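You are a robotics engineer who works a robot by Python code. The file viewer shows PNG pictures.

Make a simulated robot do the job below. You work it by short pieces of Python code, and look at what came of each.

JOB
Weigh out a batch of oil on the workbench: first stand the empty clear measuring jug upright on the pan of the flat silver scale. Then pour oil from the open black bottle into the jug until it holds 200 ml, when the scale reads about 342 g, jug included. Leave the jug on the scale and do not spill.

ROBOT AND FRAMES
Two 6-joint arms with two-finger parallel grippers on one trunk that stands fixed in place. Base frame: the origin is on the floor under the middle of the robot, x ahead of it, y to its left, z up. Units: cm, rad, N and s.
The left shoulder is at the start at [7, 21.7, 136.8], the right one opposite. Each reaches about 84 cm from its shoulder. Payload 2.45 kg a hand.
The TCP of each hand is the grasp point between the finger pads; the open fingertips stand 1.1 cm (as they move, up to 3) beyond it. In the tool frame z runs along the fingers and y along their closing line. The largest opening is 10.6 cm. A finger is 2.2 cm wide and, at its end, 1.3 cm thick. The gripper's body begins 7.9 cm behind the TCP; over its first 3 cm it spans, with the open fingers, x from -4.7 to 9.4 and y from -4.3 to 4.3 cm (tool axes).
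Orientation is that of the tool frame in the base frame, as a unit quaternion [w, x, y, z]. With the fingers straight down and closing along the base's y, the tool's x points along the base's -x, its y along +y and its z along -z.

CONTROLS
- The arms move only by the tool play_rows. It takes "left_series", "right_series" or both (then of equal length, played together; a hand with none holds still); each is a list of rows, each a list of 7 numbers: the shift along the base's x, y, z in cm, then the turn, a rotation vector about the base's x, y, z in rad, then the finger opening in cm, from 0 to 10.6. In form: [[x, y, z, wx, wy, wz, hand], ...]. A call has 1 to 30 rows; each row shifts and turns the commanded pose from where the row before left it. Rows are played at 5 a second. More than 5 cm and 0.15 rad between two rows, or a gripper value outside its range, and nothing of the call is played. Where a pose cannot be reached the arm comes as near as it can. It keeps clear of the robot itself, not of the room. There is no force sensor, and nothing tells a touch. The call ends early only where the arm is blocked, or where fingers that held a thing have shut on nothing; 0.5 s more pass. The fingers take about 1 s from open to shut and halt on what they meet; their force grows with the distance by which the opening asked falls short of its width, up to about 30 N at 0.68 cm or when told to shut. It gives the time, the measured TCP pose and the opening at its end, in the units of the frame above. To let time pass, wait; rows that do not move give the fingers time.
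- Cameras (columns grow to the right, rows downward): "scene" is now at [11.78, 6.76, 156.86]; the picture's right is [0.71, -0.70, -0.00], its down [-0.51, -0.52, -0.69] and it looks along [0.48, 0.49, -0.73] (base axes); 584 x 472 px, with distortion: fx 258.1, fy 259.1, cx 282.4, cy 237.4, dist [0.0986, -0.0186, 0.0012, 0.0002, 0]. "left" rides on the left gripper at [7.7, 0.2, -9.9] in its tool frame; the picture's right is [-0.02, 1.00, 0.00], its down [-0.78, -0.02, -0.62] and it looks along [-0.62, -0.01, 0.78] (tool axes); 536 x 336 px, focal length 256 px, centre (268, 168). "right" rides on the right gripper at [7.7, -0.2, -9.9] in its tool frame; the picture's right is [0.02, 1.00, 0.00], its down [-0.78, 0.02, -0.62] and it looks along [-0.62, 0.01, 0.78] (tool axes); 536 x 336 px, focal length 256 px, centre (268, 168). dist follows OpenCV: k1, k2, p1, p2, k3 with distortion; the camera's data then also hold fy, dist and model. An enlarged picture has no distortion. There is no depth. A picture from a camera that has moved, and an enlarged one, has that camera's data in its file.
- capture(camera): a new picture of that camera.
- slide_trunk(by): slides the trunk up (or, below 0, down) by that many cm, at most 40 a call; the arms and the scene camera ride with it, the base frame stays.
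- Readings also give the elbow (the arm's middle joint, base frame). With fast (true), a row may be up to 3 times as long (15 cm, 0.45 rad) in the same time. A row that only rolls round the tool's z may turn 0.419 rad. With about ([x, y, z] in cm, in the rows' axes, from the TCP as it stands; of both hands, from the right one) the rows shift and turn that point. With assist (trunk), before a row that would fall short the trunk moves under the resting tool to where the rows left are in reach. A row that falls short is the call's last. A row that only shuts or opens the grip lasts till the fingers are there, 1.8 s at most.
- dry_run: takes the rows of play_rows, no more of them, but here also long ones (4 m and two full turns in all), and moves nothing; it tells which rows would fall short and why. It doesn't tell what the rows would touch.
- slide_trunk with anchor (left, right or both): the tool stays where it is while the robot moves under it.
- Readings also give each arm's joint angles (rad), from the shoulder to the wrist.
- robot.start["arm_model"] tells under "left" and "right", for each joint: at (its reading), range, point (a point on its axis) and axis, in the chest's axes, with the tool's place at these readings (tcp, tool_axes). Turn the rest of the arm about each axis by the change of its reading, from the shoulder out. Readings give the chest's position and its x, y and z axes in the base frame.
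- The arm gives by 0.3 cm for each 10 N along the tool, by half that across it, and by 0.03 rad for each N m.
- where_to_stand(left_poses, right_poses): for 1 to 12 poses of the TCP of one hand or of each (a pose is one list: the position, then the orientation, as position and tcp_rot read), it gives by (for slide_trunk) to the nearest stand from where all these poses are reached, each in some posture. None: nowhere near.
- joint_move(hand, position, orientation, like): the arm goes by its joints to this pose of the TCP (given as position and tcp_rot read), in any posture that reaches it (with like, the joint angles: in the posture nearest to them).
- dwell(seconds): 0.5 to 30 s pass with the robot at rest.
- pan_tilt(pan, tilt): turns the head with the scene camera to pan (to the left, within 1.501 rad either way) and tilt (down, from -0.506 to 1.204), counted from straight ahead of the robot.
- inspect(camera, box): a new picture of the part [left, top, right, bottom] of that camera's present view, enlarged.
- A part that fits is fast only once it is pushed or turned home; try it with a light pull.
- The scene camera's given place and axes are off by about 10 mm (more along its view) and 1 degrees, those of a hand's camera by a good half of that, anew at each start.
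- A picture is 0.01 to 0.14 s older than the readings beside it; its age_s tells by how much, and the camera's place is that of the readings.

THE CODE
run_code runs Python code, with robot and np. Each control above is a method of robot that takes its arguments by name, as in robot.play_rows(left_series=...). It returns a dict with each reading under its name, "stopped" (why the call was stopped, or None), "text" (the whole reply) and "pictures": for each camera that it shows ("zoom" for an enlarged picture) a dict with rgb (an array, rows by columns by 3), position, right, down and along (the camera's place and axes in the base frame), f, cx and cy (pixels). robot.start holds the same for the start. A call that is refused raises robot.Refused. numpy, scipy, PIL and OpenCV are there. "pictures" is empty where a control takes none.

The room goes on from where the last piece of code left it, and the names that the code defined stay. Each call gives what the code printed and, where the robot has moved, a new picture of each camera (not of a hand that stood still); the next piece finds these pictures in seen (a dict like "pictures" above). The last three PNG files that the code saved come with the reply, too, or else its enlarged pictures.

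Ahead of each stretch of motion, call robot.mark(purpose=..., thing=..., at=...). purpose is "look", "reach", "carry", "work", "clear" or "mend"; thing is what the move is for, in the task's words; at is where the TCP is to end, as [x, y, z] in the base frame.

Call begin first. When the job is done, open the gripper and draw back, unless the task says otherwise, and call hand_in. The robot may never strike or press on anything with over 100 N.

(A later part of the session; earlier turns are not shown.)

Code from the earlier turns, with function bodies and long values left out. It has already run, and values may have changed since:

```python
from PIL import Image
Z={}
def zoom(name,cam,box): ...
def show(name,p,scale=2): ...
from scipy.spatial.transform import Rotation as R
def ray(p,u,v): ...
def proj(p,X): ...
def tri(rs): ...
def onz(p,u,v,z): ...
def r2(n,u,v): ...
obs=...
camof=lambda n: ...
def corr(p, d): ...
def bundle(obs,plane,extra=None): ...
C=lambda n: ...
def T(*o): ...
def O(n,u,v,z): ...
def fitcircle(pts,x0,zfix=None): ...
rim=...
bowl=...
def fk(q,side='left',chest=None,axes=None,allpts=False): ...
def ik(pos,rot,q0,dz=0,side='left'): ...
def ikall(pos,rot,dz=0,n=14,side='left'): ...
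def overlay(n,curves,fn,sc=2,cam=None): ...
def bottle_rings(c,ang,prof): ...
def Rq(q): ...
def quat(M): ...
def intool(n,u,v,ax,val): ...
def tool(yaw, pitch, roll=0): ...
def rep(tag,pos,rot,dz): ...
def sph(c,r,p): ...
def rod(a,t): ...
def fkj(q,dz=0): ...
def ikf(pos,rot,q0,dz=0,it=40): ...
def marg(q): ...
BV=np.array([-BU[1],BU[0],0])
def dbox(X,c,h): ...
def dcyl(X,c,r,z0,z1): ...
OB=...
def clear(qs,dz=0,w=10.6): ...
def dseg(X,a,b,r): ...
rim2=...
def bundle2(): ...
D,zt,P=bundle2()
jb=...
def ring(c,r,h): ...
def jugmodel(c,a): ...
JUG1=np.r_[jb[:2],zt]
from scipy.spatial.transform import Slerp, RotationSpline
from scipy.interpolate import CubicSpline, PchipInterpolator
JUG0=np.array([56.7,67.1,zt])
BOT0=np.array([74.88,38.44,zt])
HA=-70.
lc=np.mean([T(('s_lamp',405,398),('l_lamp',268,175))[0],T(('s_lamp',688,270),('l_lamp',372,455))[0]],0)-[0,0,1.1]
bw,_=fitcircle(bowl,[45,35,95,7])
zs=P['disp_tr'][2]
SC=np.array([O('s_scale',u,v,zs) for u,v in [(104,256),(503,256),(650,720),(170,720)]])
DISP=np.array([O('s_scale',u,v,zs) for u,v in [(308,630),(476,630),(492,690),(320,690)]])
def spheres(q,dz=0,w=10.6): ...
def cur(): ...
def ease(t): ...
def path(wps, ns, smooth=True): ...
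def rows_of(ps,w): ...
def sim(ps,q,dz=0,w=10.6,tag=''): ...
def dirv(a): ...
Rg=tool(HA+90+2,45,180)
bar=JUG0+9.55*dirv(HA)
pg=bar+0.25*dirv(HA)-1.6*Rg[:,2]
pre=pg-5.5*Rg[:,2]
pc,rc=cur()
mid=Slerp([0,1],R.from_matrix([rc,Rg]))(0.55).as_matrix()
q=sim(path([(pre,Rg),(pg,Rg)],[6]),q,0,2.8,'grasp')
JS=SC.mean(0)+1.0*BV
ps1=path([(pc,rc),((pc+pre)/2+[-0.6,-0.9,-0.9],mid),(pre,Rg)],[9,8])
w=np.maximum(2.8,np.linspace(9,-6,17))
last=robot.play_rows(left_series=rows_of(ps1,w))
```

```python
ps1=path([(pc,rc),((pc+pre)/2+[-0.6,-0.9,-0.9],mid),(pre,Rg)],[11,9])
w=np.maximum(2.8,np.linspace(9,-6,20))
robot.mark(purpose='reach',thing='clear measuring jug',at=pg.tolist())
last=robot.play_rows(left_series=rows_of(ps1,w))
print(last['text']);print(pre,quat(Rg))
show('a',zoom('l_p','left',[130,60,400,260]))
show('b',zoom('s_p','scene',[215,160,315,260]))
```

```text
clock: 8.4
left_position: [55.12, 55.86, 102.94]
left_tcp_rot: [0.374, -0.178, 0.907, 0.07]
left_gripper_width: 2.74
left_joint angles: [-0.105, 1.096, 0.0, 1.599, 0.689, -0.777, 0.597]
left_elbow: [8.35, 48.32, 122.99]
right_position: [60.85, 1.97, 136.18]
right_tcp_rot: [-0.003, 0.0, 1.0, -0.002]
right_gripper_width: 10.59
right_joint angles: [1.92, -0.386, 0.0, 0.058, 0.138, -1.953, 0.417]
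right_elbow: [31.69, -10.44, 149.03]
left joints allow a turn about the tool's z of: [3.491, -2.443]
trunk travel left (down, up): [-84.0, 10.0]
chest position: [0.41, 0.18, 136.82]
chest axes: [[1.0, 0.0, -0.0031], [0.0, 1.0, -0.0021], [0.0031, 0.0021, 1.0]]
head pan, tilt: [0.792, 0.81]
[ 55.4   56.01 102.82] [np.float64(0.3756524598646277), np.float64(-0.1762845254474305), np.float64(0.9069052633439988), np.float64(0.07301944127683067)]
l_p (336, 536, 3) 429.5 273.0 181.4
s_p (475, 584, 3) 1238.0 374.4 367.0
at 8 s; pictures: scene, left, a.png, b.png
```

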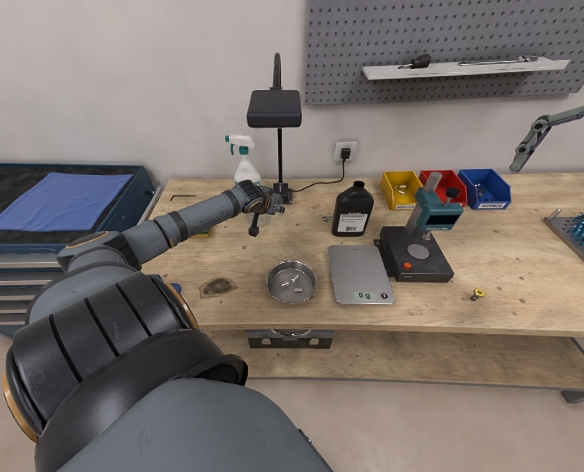

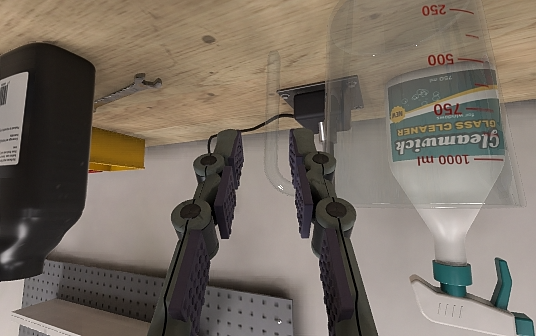

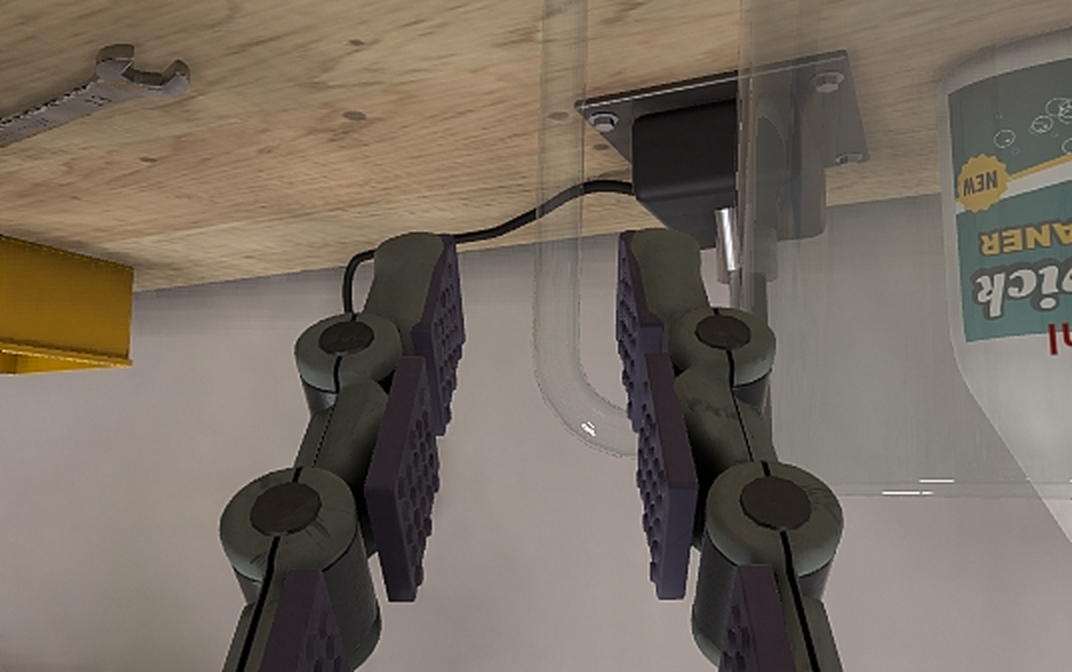

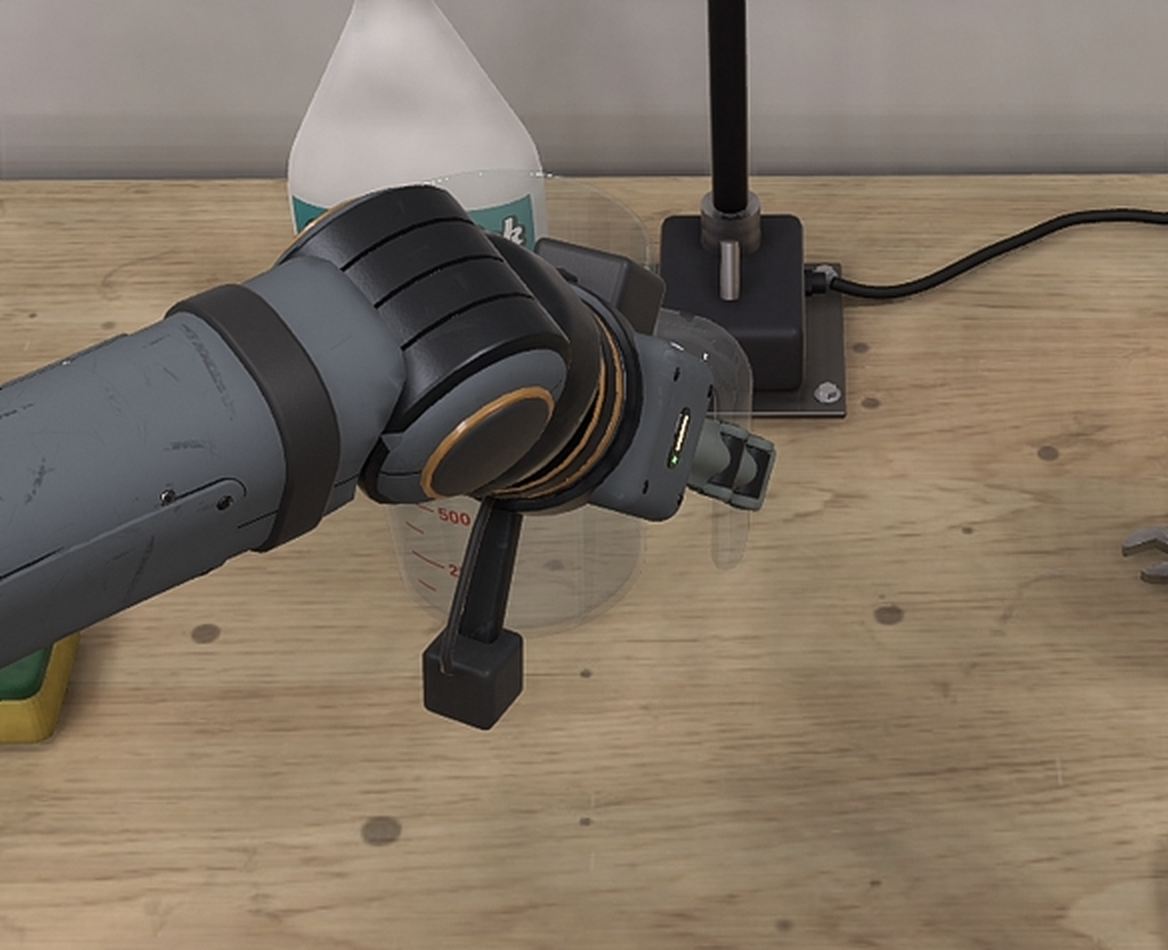

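```python
pc,rc=cur()
def onplane(n,u,v,pt,nrm):
    o,d=ray(C(n),u/2,v/2);return o+d*((pt-o)@nrm)/(d@nrm)
for uv in [(537,250),(581,250),(541,100),(585,100),(738,250),(580,350),(625,457),(625,412),(900,495)]:
    X=onplane('l_p',*uv,JUG0,dirv(HA+90));print(uv,X,rc.T@(X-pc),Rg.T@(X-pg))
zoom('l_b','left',[0,30,200,300])
prof=[(0,5.4,2.5,5),(0.8,5.8,2.85,5),(15.3,5.8,2.85,5),(17,4.6,2.6,3.5),(19.5,1.9,1.8,2),(20.94,1.68,1.68,2)]
overlay('l_b',bottle_rings(BOT0,np.radians(-46.3),prof),'a')
overlay('l_top',bottle_rings(BOT0,np.radians(-46.3),prof[:2]),'b')
```

```text
(537, 250) [60.13 57.69 99.35] [-1.25 -0.16  6.3 ] [-1.09 -0.21  0.5 ]
(581, 250) [59.8  58.58 99.35] [-1.29  0.79  6.32] [-1.12  0.74  0.52]
(541, 100) [60.09 57.79 95.96] [ 1.13 -0.04  8.71] [ 1.3  -0.11  2.9 ]
(585, 100) [59.76 58.7  95.96] [1.1  0.94 8.73] [1.28 0.86 2.92]
(738, 250) [58.64 61.78 99.36] [-1.39  4.19  6.38] [-1.21  4.14  0.6 ]
(580, 350) [ 59.82  58.54 101.53] [-2.82  0.73  4.77] [-2.66  0.69 -1.02]
(625, 457) [ 59.5   59.41 103.81] [-4.45  1.63  3.17] [-4.29  1.61 -2.61]
(625, 412) [ 59.5   59.42 102.86] [-3.78  1.66  3.85] [-3.62  1.63 -1.94]
(900, 495) [ 57.53  64.83 104.64] [-5.2  7.4  2.7] [-5.02  7.38 -3.05]
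l_b (336, 536, 3) 318.1 333.5 171.7
at 8 s; pictures: a.png, b.png
```

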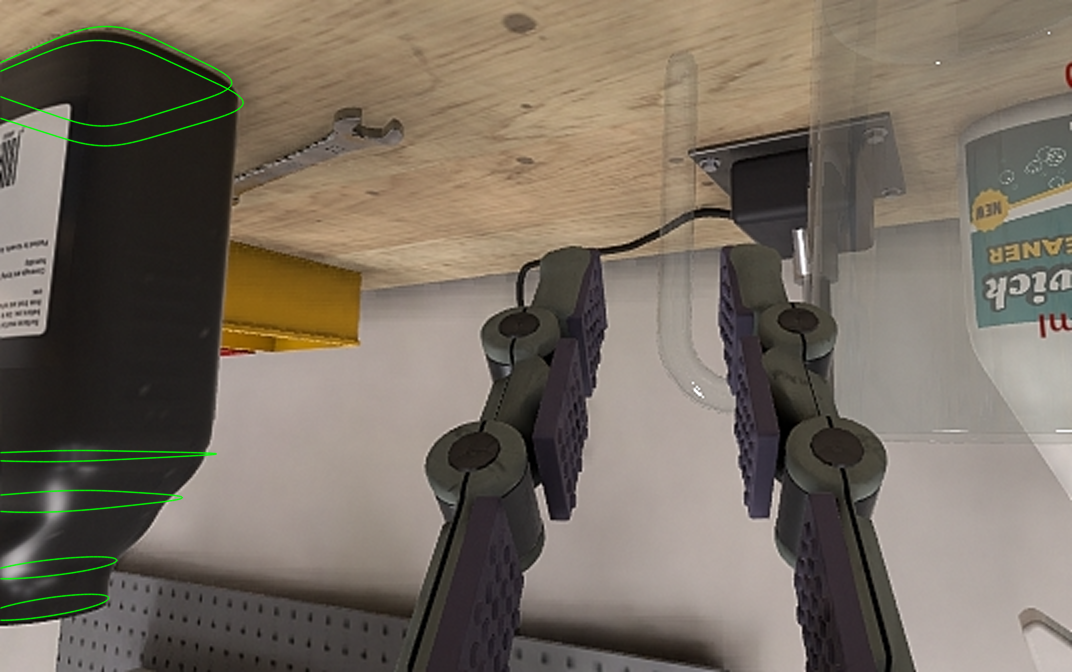

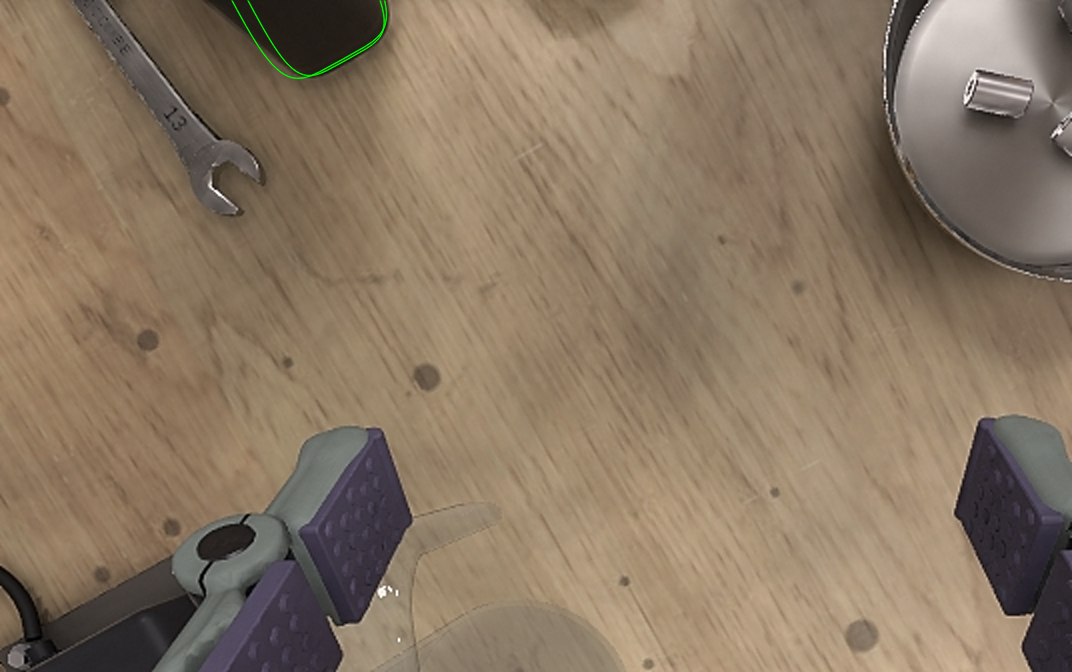

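```python
pg2=pg+0.15*Rg[:,1]+[0,0,0.4]+0.1*Rg[:,2]
rows=rows_of(path([cur(),(pg2,Rg)],[7]),2.8)
d=0.075*Rg[:,1]
rows+=[[*d,0,0,0,1.6],[*d,0,0,0,0.0],[0,0,0,0,0,0,0.0],[0,0,0,0,0,0,0.0]]
robot.mark(purpose='reach',thing='clear measuring jug',at=pg2.tolist())
last=robot.play_rows(left_series=[[float(x) for x in r] for r in rows])
print(last['text'])
show('a',zoom('s_g','scene',[215,160,315,260]))
```

```text
clock: 12.0
left_position: [58.86, 57.59, 99.37]
left_tcp_rot: [0.375, -0.173, 0.907, 0.077]
left_gripper_width: 1.02
left_joint angles: [0.157, 0.831, 0.0, 1.319, 0.613, -0.787, 0.278]
left_elbow: [13.1, 43.38, 117.3]
right_position: [60.76, 1.86, 136.33]
right_tcp_rot: [-0.003, 0.0, 1.0, -0.002]
right_gripper_width: 10.59
right_joint angles: [1.923, -0.387, 0.0, 0.051, 0.14, -1.95, 0.417]
right_elbow: [31.63, -10.51, 149.1]
left joints allow a turn about the tool's z of: [3.142, -2.618]
trunk travel left (down, up): [-84.0, 10.0]
chest position: [0.32, 0.26, 136.81]
chest axes: [[1.0, -0.0001, -0.0032], [0.0001, 1.0, -0.0013], [0.0032, 0.0013, 1.0]]
head pan, tilt: [0.792, 0.81]
s_g (475, 584, 3) 1238.0 374.4 367.0
at 12 s; pictures: scene, left, a.png
```

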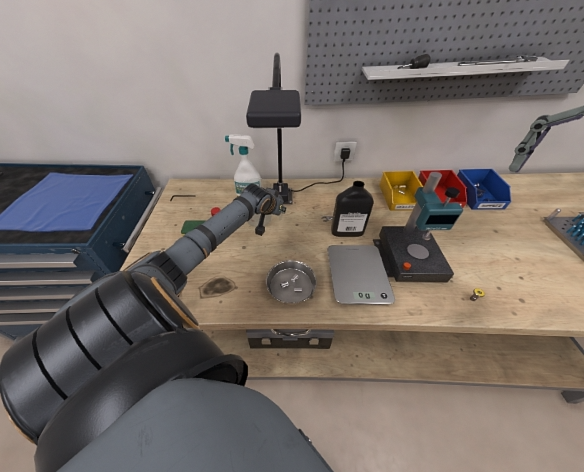

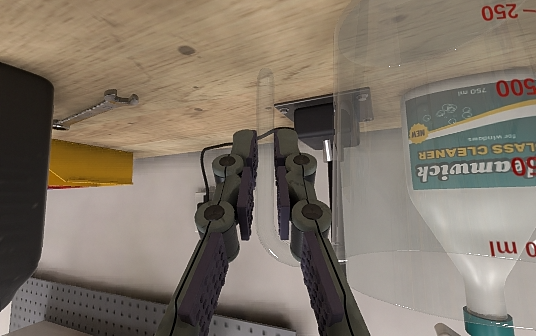

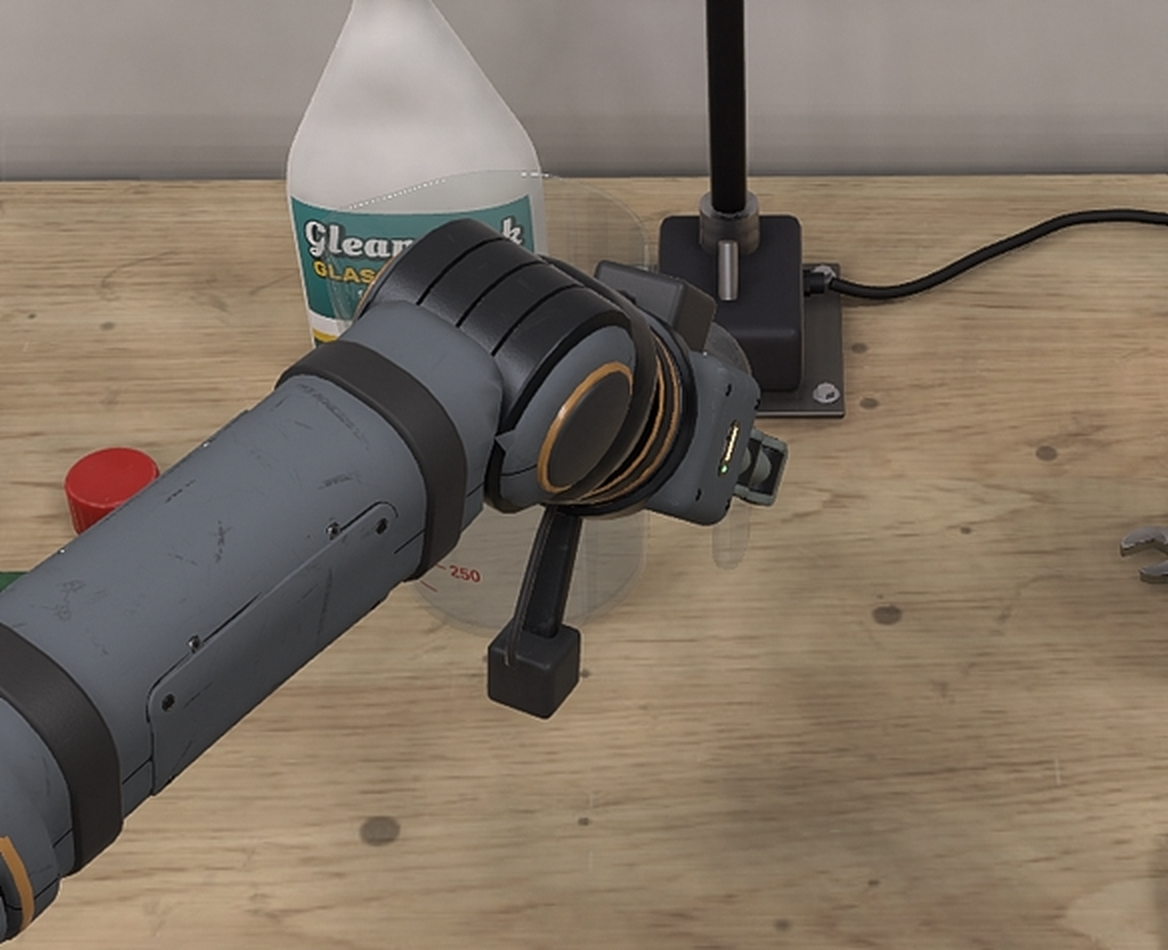

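```python
pgm,Rgm=cur()
JIN=Rgm.T@(JUG0-pgm)
zoom('l_g','left',[0,0,536,336])
JS=SC.mean(0)+1.3*BV
BA=-46.3
def pour_poses(Rb,pb,yaw_g,yaw_p,lip,th):
    # bottle frame: x wide dir, y thin dir, z up; tilt about +x takes the mouth toward -y
    B0=R.from_euler('z',yaw_g,degrees=True).as_matrix()
    Rt=B0.T@Rb;pt=B0.T@(pb-BOT0)
    B=R.from_euler('z',yaw_p,degrees=True).as_matrix()@R.from_euler('x',th,degrees=True).as_matrix()
    base=lip-B@np.array([0,-1.68,20.94])
    return base+B@pt,B@Rt
for roll,pit in [(0,10),(0,15),(180,22),(180,28)]:
  for yaw in [-44,-40]:
    dz=-22 if pit>12 else -24
    Rb=tool(yaw,pit,roll);pb=BOT0+[0,0,9]-0.8*dirv(yaw)
    q,e=ikf(pb,Rb,[1.04,.56,0,.63,1.5,-1.2,1.85-np.radians(roll)],dz)
    print(roll,pit,yaw,q,round(e,2),clear([q],dz))
    for dz2 in [dz,dz+12]:
      for yp in [yaw,-25]:
        out=[];qq=q
        for th in [0,30,60,80,100]:
            lip=JS+[0,0,np.interp(th,[0,30,60,80,100],[34,28,20,18,17])]+np.interp(th,[0,30,60,80,100],[12,6,2,2,2])*dirv(yp+90)
            qq,e=ikf(*pour_poses(Rb,pb,yaw,yp,lip,th),qq,dz2);out.append((round(marg(qq),2),clear([qq],dz2)['bench']))
        print('     dz',dz2,'yp',yp,qq,[(float(a),b) for a,b in out])
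```

```text
l_g (336, 536, 3) 255.7 268.0 168.0
0 10 -44 [ 1.12  0.56  0.    0.42  1.61 -1.28  1.66] 0.0 {'lamp': 27.4, 'bench': 5.6, 'bowl': 4.8, 'jug': 3.0, 'bottle': 0.5, 'spray': 16.0, 'lpost': 13.1, 'gauge': 13.1, 'neck': 28.2}
     dz -24 yp -44 [ 0.75  0.69  0.    1.29  1.72 -0.9   0.48] [(0.7, 7.4), (0.87, 3.8), (1.04, 1.2), (1.07, 1.7), (1.09, 2.1)]
     dz -24 yp -25 [ 0.43  0.92  0.    1.71  1.26 -0.5   1.15] [(0.32, 3.8), (0.75, 2.3), (0.81, 1.1), (0.83, 1.3), (0.8, 1.7)]
     dz -12 yp -44 [ 0.57  0.64  0.    1.19  1.93 -0.85  0.14] [(0.81, 14.5), (0.97, 11.8), (1.02, 10.0), (0.98, 10.4), (0.93, 10.5)]
     dz -12 yp -25 [ 0.23  0.8   0.    1.62  1.59 -0.32  0.65] [(0.57, 12.2), (0.94, 10.8), (0.93, 9.5), (0.94, 9.7), (0.89, 10.2)]
0 10 -40 [ 0.96  0.58  0.    0.68  1.64 -1.18  1.8 ] 0.0 {'lamp': 27.3, 'bench': 5.0, 'bowl': 2.3, 'jug': 4.0, 'bottle': 0.5, 'spray': 17.3, 'lpost': 14.6, 'gauge': 12.7, 'neck': 28.2}
     dz -24 yp -40 [ 0.67  0.74  0.    1.39  1.68 -0.81  0.57] [(0.71, 5.9), (0.95, 2.9), (1.13, 0.6), (1.13, 1.1), (1.12, 1.5)]
     dz -24 yp -25 [ 0.43  0.92  0.    1.71  1.26 -0.5   1.15] [(0.32, 3.8), (0.75, 2.3), (0.81, 1.1), (0.83, 1.3), (0.8, 1.7)]
     dz -12 yp -40 [ 0.49  0.67  0.    1.29  1.92 -0.73  0.2 ] [(0.91, 13.3), (1.07, 11.0), (1.04, 9.4), (0.99, 9.7), (0.94, 10.0)]
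     dz -12 yp -25 [ 0.23  0.8   0.    1.62  1.59 -0.32  0.65] [(0.57, 12.2), (0.94, 10.8), (0.93, 9.5), (0.94, 9.7), (0.89, 10.2)]
0 15 -44 [ 1.14  0.55  0.    0.38  1.51 -1.29  1.66] 0.0 {'lamp': 25.1, 'bench': 6.5, 'bowl': 7.0, 'jug': 3.3, 'bottle': 0.3, 'spray': 16.2, 'lpost': 13.1, 'gauge': 13.1, 'neck': 26.5}
     dz -22 yp -44 [ 0.64  0.7   0.    1.38  1.69 -0.76  0.52] [(0.65, 9.4), (0.87, 5.1), (1.09, 2.1), (1.09, 2.3), (1.1, 2.5)]
     dz -22 yp -25 [ 0.36  0.88  0.    1.76  0.98 -0.43  1.38] [(0.3, 5.6), (0.65, 3.8), (0.77, 2.3), (0.78, 2.4), (0.75, 2.6)]
     dz -10 yp -44 [ 0.49  0.62  0.    1.25  1.94 -0.71  0.12] [(0.77, 16.5), (1.0, 13.2), (1.01, 10.8), (1.01, 11.2), (0.92, 11.2)]
     dz -10 yp -25 [ 0.19  0.74  0.    1.65  1.33 -0.23  0.85] [(0.52, 13.9), (0.9, 12.3), (0.9, 10.7), (0.91, 10.8), (0.87, 11.0)]
0 15 -40 [ 0.97  0.57  0.    0.66  1.54 -1.2   1.82] 0.0 {'lamp': 26.9, 'bench': 6.5, 'bowl': 4.4, 'jug': 4.3, 'bottle': 0.3, 'spray': 17.5, 'lpost': 14.6, 'gauge': 12.7, 'neck': 27.6}
     dz -22 yp -40 [ 0.58  0.74  0.    1.47  1.62 -0.67  0.63] [(0.69, 7.9), (0.95, 4.3), (1.07, 1.8), (1.08, 1.9), (1.04, 2.1)]
     dz -22 yp -25 [ 0.36  0.88  0.    1.76  0.98 -0.43  1.38] [(0.3, 5.6), (0.65, 3.8), (0.77, 2.3), (0.78, 2.4), (0.75, 2.6)]
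     dz -10 yp -40 [ 0.41  0.65  0.    1.35  1.91 -0.6   0.18] [(0.86, 15.2), (1.06, 12.5), (1.04, 10.7), (1.04, 10.8), (0.95, 10.9)]
     dz -10 yp -25 [ 0.19  0.74  0.    1.65  1.33 -0.23  0.85] [(0.52, 13.9), (0.9, 12.3), (0.9, 10.7), (0.91, 10.8), (0.87, 11.0)]
180 22 -44 [ 1.17  0.54  0.    0.42  1.36 -1.31 -1.38] 0.0 {'lamp': 24.0, 'bench': 2.7, 'bowl': 8.2, 'jug': 4.5, 'bottle': -0.1, 'spray': 16.7, 'lpost': 13.2, 'gauge': 13.1, 'neck': 24.6}
     dz -22 yp -44 [ 0.57  0.7   0.    1.49  1.51 -0.62 -2.44] [(0.55, 11.0), (0.82, 5.3), (1.05, 1.7), (0.95, 1.5), (0.56, 1.4)]
     dz -22 yp -25 [ 0.35  0.82  0.    1.83  0.56 -0.47 -1.44] [(0.8, 6.3), (0.82, 3.6), (0.71, 1.5), (0.71, 1.4), (0.69, 1.4)]
     dz -10 yp -44 [ 0.41  0.61  0.    1.37  1.85 -0.53 -2.93] [(0.7, 17.5), (0.99, 13.1), (0.99, 10.6), (0.54, 10.4), (0.07, 10.4)]
     dz -10 yp -25 [ 0.17  0.68  0.    1.7   0.56 -0.21 -1.6 ] [(1.01, 14.3), (0.87, 12.2), (0.83, 10.3), (0.83, 10.2), (0.81, 10.2)]
180 22 -40 [ 1.01  0.56  0.    0.67  1.38 -1.25 -1.22] 0.0 {'lamp': 25.4, 'bench': 2.7, 'bowl': 5.4, 'jug': 5.3, 'bottle': -0.1, 'spray': 17.9, 'lpost': 14.7, 'gauge': 12.7, 'neck': 25.2}
     dz -22 yp -40 [ 0.52  0.73  0.    1.57  1.37 -0.55 -2.29] [(0.6, 9.4), (0.88, 4.6), (0.97, 1.4), (0.97, 1.3), (0.72, 1.2)]
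     dz -22 yp -25 [ 0.35  0.82  0.    1.83  0.56 -0.47 -1.44] [(0.8, 6.3), (0.82, 3.6), (0.71, 1.5), (0.71, 1.4), (0.69, 1.4)]
     dz -10 yp -40 [ 0.35  0.63  0.    1.45  1.77 -0.43 -2.83] [(0.77, 16.1), (1.06, 12.5), (1.03, 10.3), (0.67, 10.2), (0.17, 10.2)]
     dz -10 yp -25 [ 0.17  0.68  0.    1.7   0.56 -0.21 -1.6 ] [(1.01, 14.3), (0.87, 12.2), (0.83, 10.3), (0.83, 10.2), (0.81, 10.2)]
180 28 -44 [ 1.22  0.53  0.    0.41  1.21 -1.34 -1.33] 0.0 {'lamp': 22.6, 'bench': 4.2, 'bowl': 9.2, 'jug': 6.0, 'bottle': -0.6, 'spray': 17.3, 'lpost': 13.4, 'gauge': 13.1, 'neck': 22.8}
     dz -22 yp -44 [ 0.53  0.68  0.    1.57  1.27 -0.52 -2.23] [(0.46, 12.6), (0.75, 5.6), (0.98, 1.3), (0.96, 0.9), (0.78, 0.7)]
     dz -22 yp -25 [ 0.36  0.73  0.    1.86  0.29 -0.55 -1.27] [(0.64, 7.2), (0.82, 3.5), (0.68, 0.7), (0.67, 0.5), (0.65, 0.4)]
     dz -10 yp -44 [ 0.37  0.59  0.    1.44  1.7  -0.4  -2.8 ] [(0.62, 18.4), (0.96, 13.1), (1.0, 10.2), (0.78, 9.9), (0.2, 9.8)]
     dz -10 yp -25 [ 0.17  0.61  0.    1.74  0.05 -0.27 -1.17] [(0.91, 14.6), (0.84, 11.9), (0.78, 9.8), (0.79, 9.7), (0.78, 9.6)]
180 28 -40 [ 1.07  0.54  0.    0.66  1.24 -1.3  -1.16] 0.0 {'lamp': 23.5, 'bench': 4.2, 'bowl': 6.2, 'jug': 6.7, 'bottle': -0.6, 'spray': 18.4, 'lpost': 14.8, 'gauge': 12.7, 'neck': 23.3}
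     dz -22 yp -40 [ 0.48  0.7   0.    1.64  1.08 -0.48 -2.03] [(0.5, 10.9), (0.79, 4.9), (0.91, 1.1), (0.9, 0.7), (0.87, 0.5)]
     dz -22 yp -25 [ 0.36  0.73  0.    1.86  0.29 -0.55 -1.27] [(0.64, 7.2), (0.82, 3.5), (0.68, 0.7), (0.67, 0.5), (0.65, 0.4)]
     dz -10 yp -40 [ 0.32  0.6   0.    1.51  1.53 -0.31 -2.62] [(0.68, 17.0), (1.01, 12.5), (1.01, 10.0), (0.96, 9.8), (0.38, 9.7)]
     dz -10 yp -25 [ 0.17  0.61  0.    1.74  0.05 -0.27 -1.17] [(0.91, 14.6), (0.84, 11.9), (0.78, 9.8), (0.79, 9.7), (0.78, 9.6)]
at 12 s; pictures: 036_zoom.png
```

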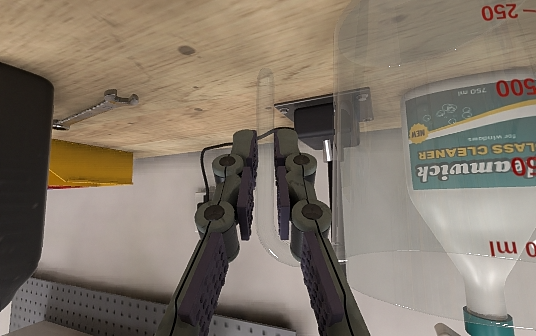

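```python
Rz=R.from_euler('z',-15,degrees=True).as_matrix()
Rp=Rz@Rgm;pp=JS-Rp@JIN
Rm=R.from_euler('z',-7,degrees=True).as_matrix()@Rgm
ps=path([(pgm,Rgm),(pgm+[-0.3,-1,4.5],Rgm),(np.array([58.8,36,pgm[2]+6.5]),Rm),(pp+[0,1.0,3.8],Rp),(pp+[0,0,1.8],Rp)],[5,10,10,4])
sim(ps,last['left_joint angles'],0,1,'carry')
JJ=np.array([p+r@JIN for p,r in ps])
print('jug to bottle',(OB['bottle'](JJ+[0,0,5])-6).min(),'to bowl',(np.linalg.norm(JJ[:,:2]-bw[:2],axis=1)-12.7).min())
rows=rows_of(ps,0.0)
t=robot.dry_run(left_series=rows)['text'];print(t)
if 'every row' in t:
    robot.mark(purpose='carry',thing='clear measuring jug',at=pp.tolist())
    last=robot.play_rows(left_series=rows);print(last['text'],pp)
    show('a',zoom('s_c','scene',[305,195,435,320]))
    show('b',zoom('r_c','right',[280,0,536,160]))
```

```text
carry end [ 0.2  -0.29  0.    1.75 -0.36 -1.15  0.06] err 0.01 marg 0.11 maxstep 0.13 min|q6| 0.79 minq4 1.3
     {'lamp': 11.1, 'bench': 7.0, 'bowl': 8.9, 'jug': 1.0, 'bottle': 7.4, 'spray': 14.2, 'lpost': 12.1, 'gauge': 7.0, 'neck': 13.7}
jug to bottle 3.9574602787475293 to bowl 3.392697435893165
left hand would fall short: row 21, 22, 23, 24, 25, 26, 27 (row 21: the arm would meet the robot's body; short by 0.8 cm and 0.0 rad; the last pose is in reach with the trunk moved by -35.0 cm; with assist the robot looks for a place from which the rows are in reach)
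at 12 s; pictures: scene
```

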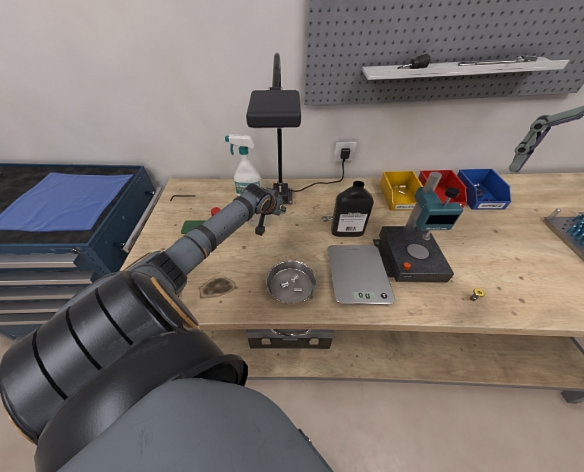

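```python
def carry(dy):
    Rp=R.from_euler('z',dy,degrees=True).as_matrix()@Rgm;pp=JS-Rp@JIN
    Rm=R.from_euler('z',dy*.55,degrees=True).as_matrix()@Rgm
    ps=path([(pgm,Rgm),(pgm+[-0.4,-1,4.5],Rgm),(np.array([56.2,36,pgm[2]+6.5]),Rm),(pp+[-.1,1.0,3.8],Rp),(pp+[0,0,1.8],Rp)],[5,10,10,4])
    return ps,pp,Rp
for dy in [-30,-35,-40,-45]:
    ps,pp,Rp=carry(dy)
    sim(ps,last['left_joint angles'],0,1,f'carry {dy} {pp}')
    JJ=np.array([p+r@JIN for p,r in ps])
    print('jug to bottle',(OB['bottle'](JJ+[0,0,5])-6).min(),'to bowl',(np.linalg.norm(JJ[:,:2]-bw[:2],axis=1)-12.7).min())
    print(robot.dry_run(left_series=rows_of(ps[::2]+[(pp,Rp),(pp-7*Rp[:,2],Rp)],0.0))['text'])
```

```text
carry -30 [ 59.32  16.52 101.2 ] end [ 0.12 -0.14  0.    1.87 -0.02 -1.21 -0.19] err 0.01 marg 0.26 maxstep 0.14 min|q6| 0.79 minq4 1.3
     {'lamp': 11.2, 'bench': 7.0, 'bowl': 8.9, 'jug': 1.0, 'bottle': 9.7, 'spray': 14.2, 'lpost': 12.1, 'gauge': 9.6, 'neck': 14.0}
jug to bottle 4.696886537490288 to bowl 2.60478221880534
every row is in reach
carry -35 [ 58.52  16.81 101.2 ] end [ 0.1  -0.07  0.    1.9   0.1  -1.23 -0.25] err 0.01 marg 0.33 maxstep 0.13 min|q6| 0.79 minq4 1.3
     {'lamp': 11.2, 'bench': 7.0, 'bowl': 8.9, 'jug': 1.0, 'bottle': 9.7, 'spray': 14.2, 'lpost': 12.1, 'gauge': 10.3, 'neck': 14.0}
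jug to bottle 4.351393337081923 to bowl 3.008718413153524
every row is in reach
carry -40 [ 57.75  17.16 101.2 ] end [ 0.09  0.    0.    1.92  0.23 -1.25 -0.31] err 0.01 marg 0.4 maxstep 0.12 min|q6| 0.79 minq4 1.3
     {'lamp': 11.1, 'bench': 7.0, 'bowl': 8.9, 'jug': 1.0, 'bottle': 9.7, 'spray': 14.2, 'lpost': 12.1, 'gauge': 11.1, 'neck': 14.0}
jug to bottle 3.940940920022477 to bowl 3.409850098899259
every row is in reach
carry -45 [ 57.01  17.58 101.2 ] end [ 0.08  0.08  0.    1.92  0.36 -1.26 -0.36] err 0.01 marg 0.48 maxstep 0.11 min|q6| 0.79 minq4 1.3
     {'lamp': 11.1, 'bench': 7.0, 'bowl': 8.9, 'jug': 1.0, 'bottle': 9.7, 'spray': 14.2, 'lpost': 12.1, 'gauge': 11.8, 'neck': 14.0}
jug to bottle 3.533001255972632 to bowl 3.8085668341105894
every row is in reach
at 12 s; pictures: scene
```

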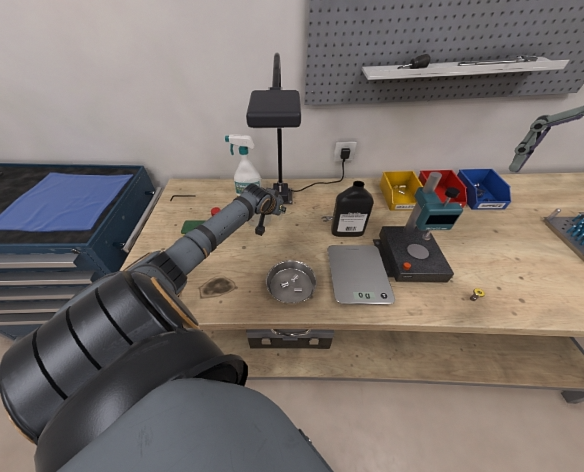

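```python
ps,pp,Rp=carry(-34)
rows=rows_of(ps,0.0)
robot.mark(purpose='carry',thing='clear measuring jug',at=pp.tolist())
last=robot.play_rows(left_series=rows);print(last['text'],pp)
show('a',zoom('s_c','scene',[305,195,435,320]))
show('b',zoom('r_c','right',[280,0,536,160]))
```

```text
clock: 19.0
left_position: [58.71, 16.83, 102.82]
left_tcp_rot: [0.383, 0.098, 0.918, -0.042]
left_gripper_width: 1.02
left_joint angles: [0.093, -0.073, 0.0, 1.911, 0.099, -1.232, -0.232]
left_elbow: [12.79, 19.84, 107.61]
right_position: [60.76, 1.85, 136.32]
right_tcp_rot: [-0.003, 0.0, 1.0, -0.002]
right_gripper_width: 10.59
right_joint angles: [1.927, -0.387, 0.0, 0.047, 0.14, -1.948, 0.417]
right_elbow: [31.63, -10.51, 149.1]
left joints allow a turn about the tool's z of: [2.793, -3.142]
trunk travel left (down, up): [-84.0, 10.0]
chest position: [0.49, 0.14, 136.69]
chest axes: [[1.0, 0.0, -0.0035], [0.0, 1.0, -0.0008], [0.0035, 0.0008, 1.0]]
head pan, tilt: [0.792, 0.81] [ 58.68  16.74 101.2 ]
s_c (475, 584, 3) 992.7 -35.6 161.9
r_c (336, 536, 3) 535.3 -25.1 351.8
at 19 s; pictures: scene, left, a.png, b.png
```

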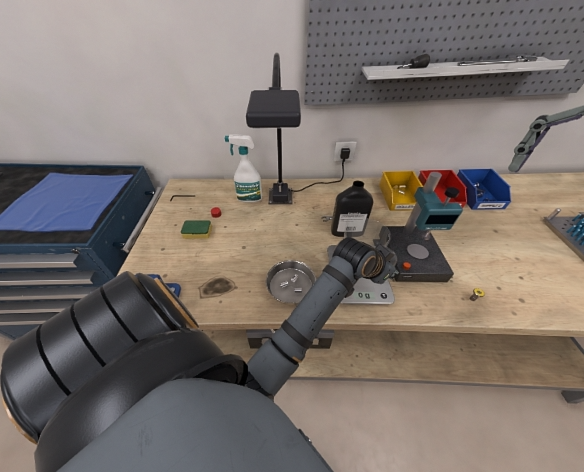

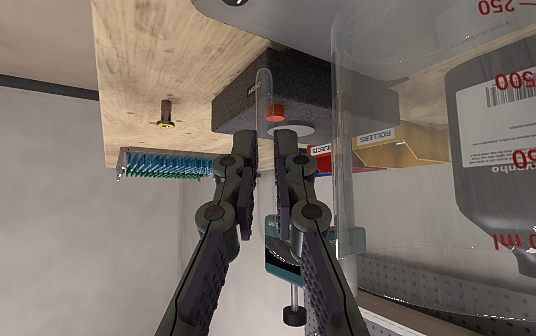

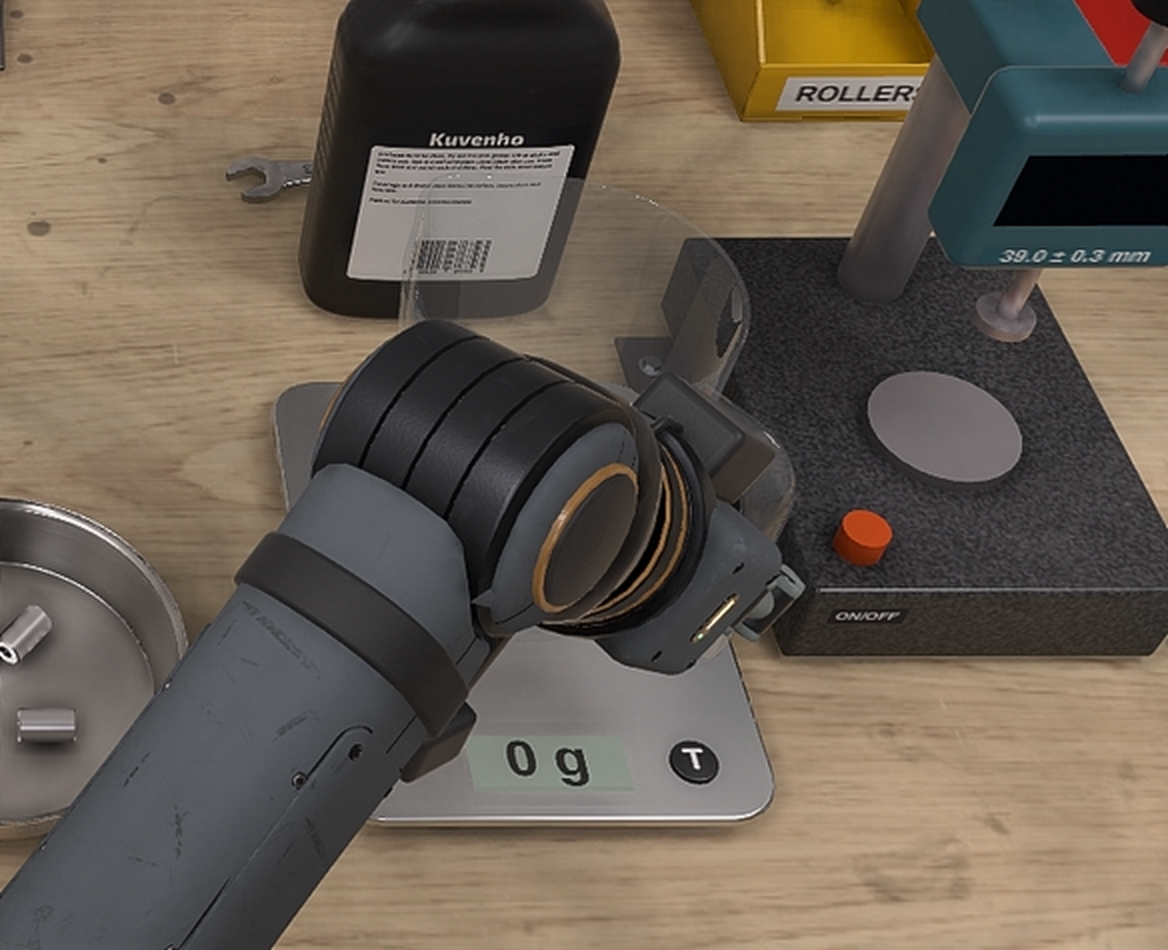

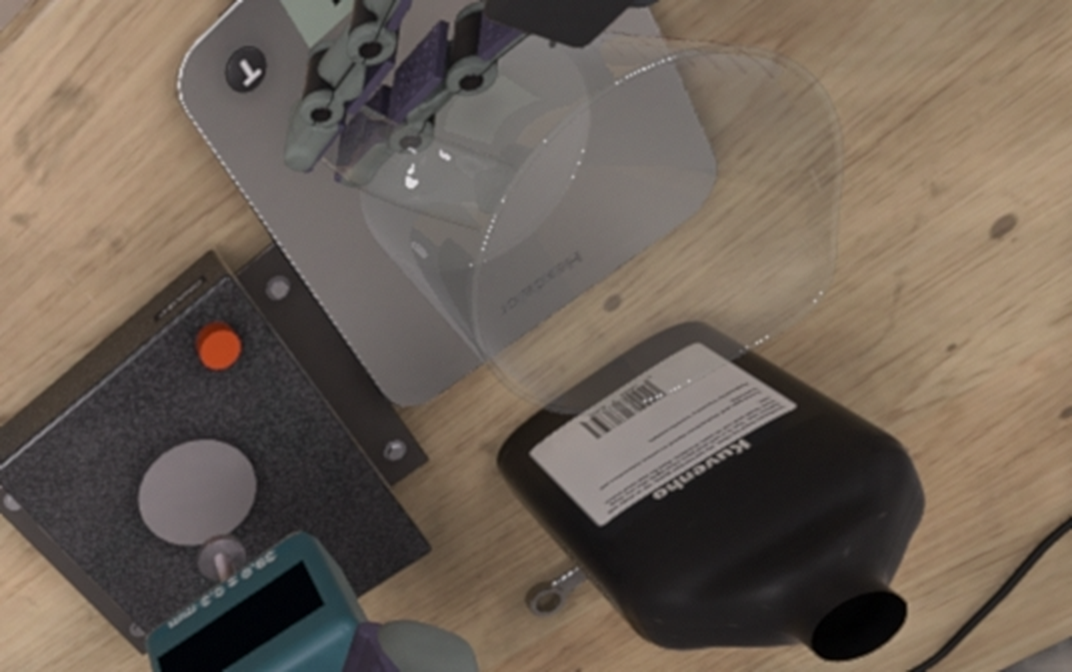

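```python
rim3=[('s_c',*p) for p in [(605,186),(648,201),(700,238),(738,285),(749,325),(735,365)]]+[('r_c',*p) for p in [(485,243),(500,205),(545,145),(620,80),(473,305),(500,385),(570,413),(680,386),(755,343)]]
print(fitcircle(rim3,[62,26,108,5.9]))
pc,rc=cur();Jn=pc+rc@JIN;print(Jn,JS)
overlay('s_c',jugmodel(Jn,-104),'a');overlay('r_c',jugmodel(Jn,-104),'b')
zoom('l_c','left',[0,0,536,336])
im=np.concatenate([Z['l_g']['rgb'][:,230:],Z['l_c']['rgb'][:,230:]],1)
Image.fromarray(im).resize((im.shape[1]*2,im.shape[0]*2),Image.LANCZOS).save('c.png')
```

```text
(array([ 62.2 ,  26.25, 107.23,   5.84]), np.float64(0.2264358969540563))
[62.27 25.8  93.22] [62.21 25.84 91.71]
l_c (336, 536, 3) 255.7 268.0 168.0
at 19 s; pictures: a.png, b.png, c.png
```

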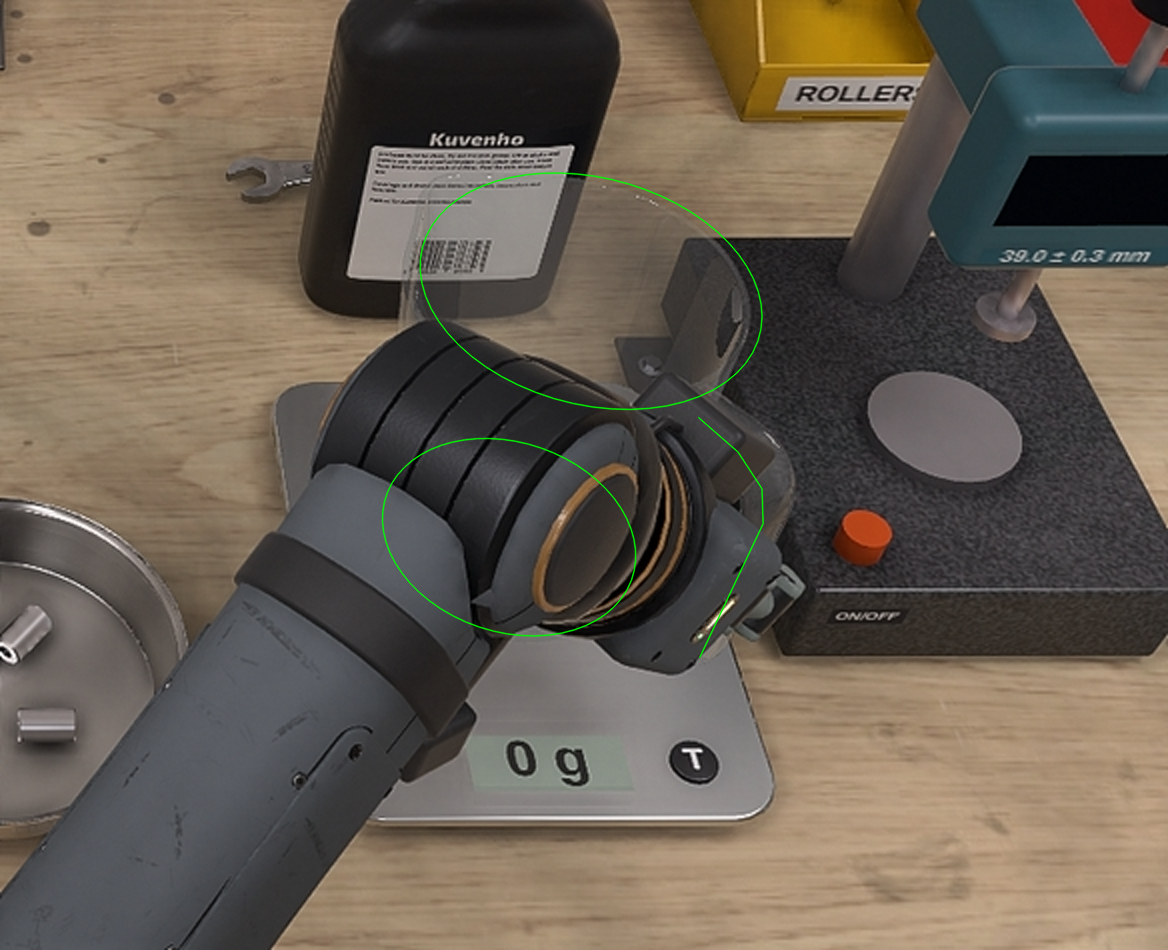

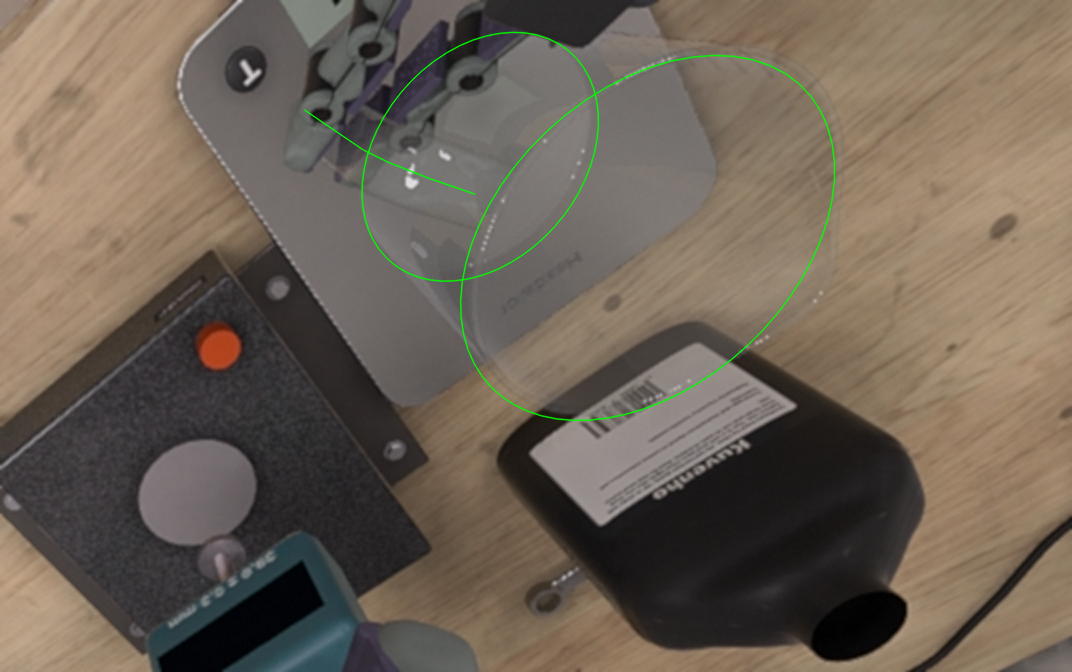

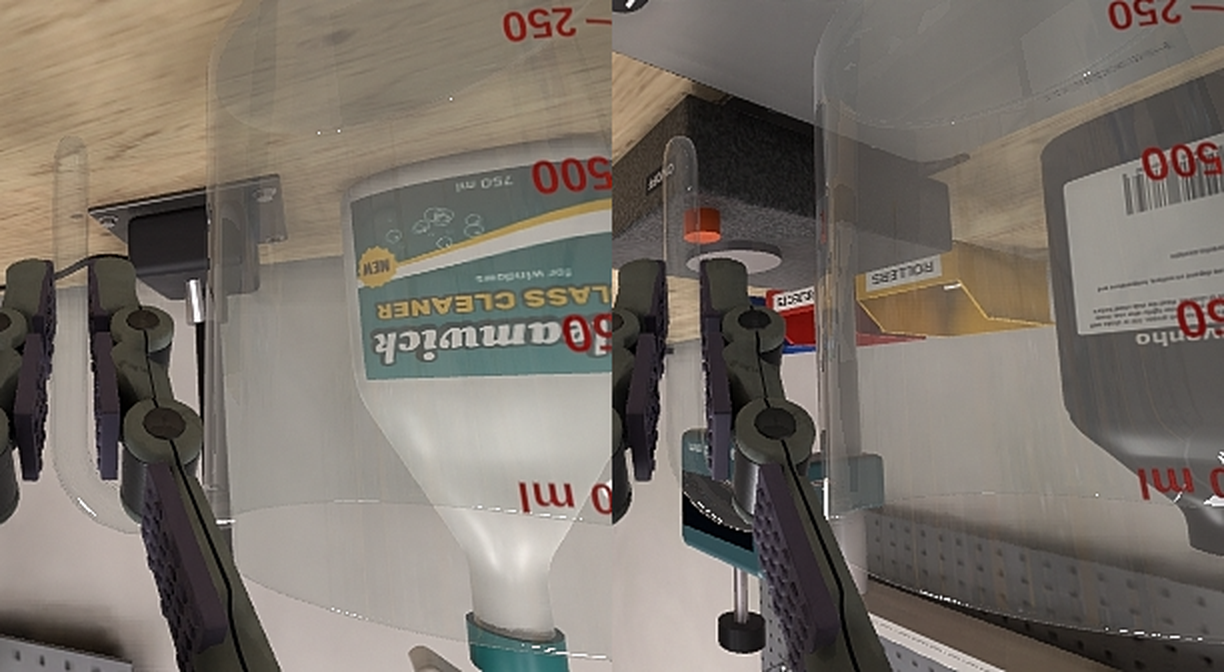

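```python
robot.mark(purpose='carry',thing='clear measuring jug',at=pp.tolist())
last=robot.play_rows(left_series=[[0,0,-d,0,0,0,0.0] for d in (.5,.45,.3,.17,.1)]);print(last['left_position'],last['left_gripper_width'])
show('a',zoom('s_d','scene',[325,255,405,310]),1)
```

```text
[58.75, 16.78, 101.41] 1.02
s_d (475, 584, 3) 1934.8 -315.8 -94.8
at 21 s; pictures: scene, left, a.png
```

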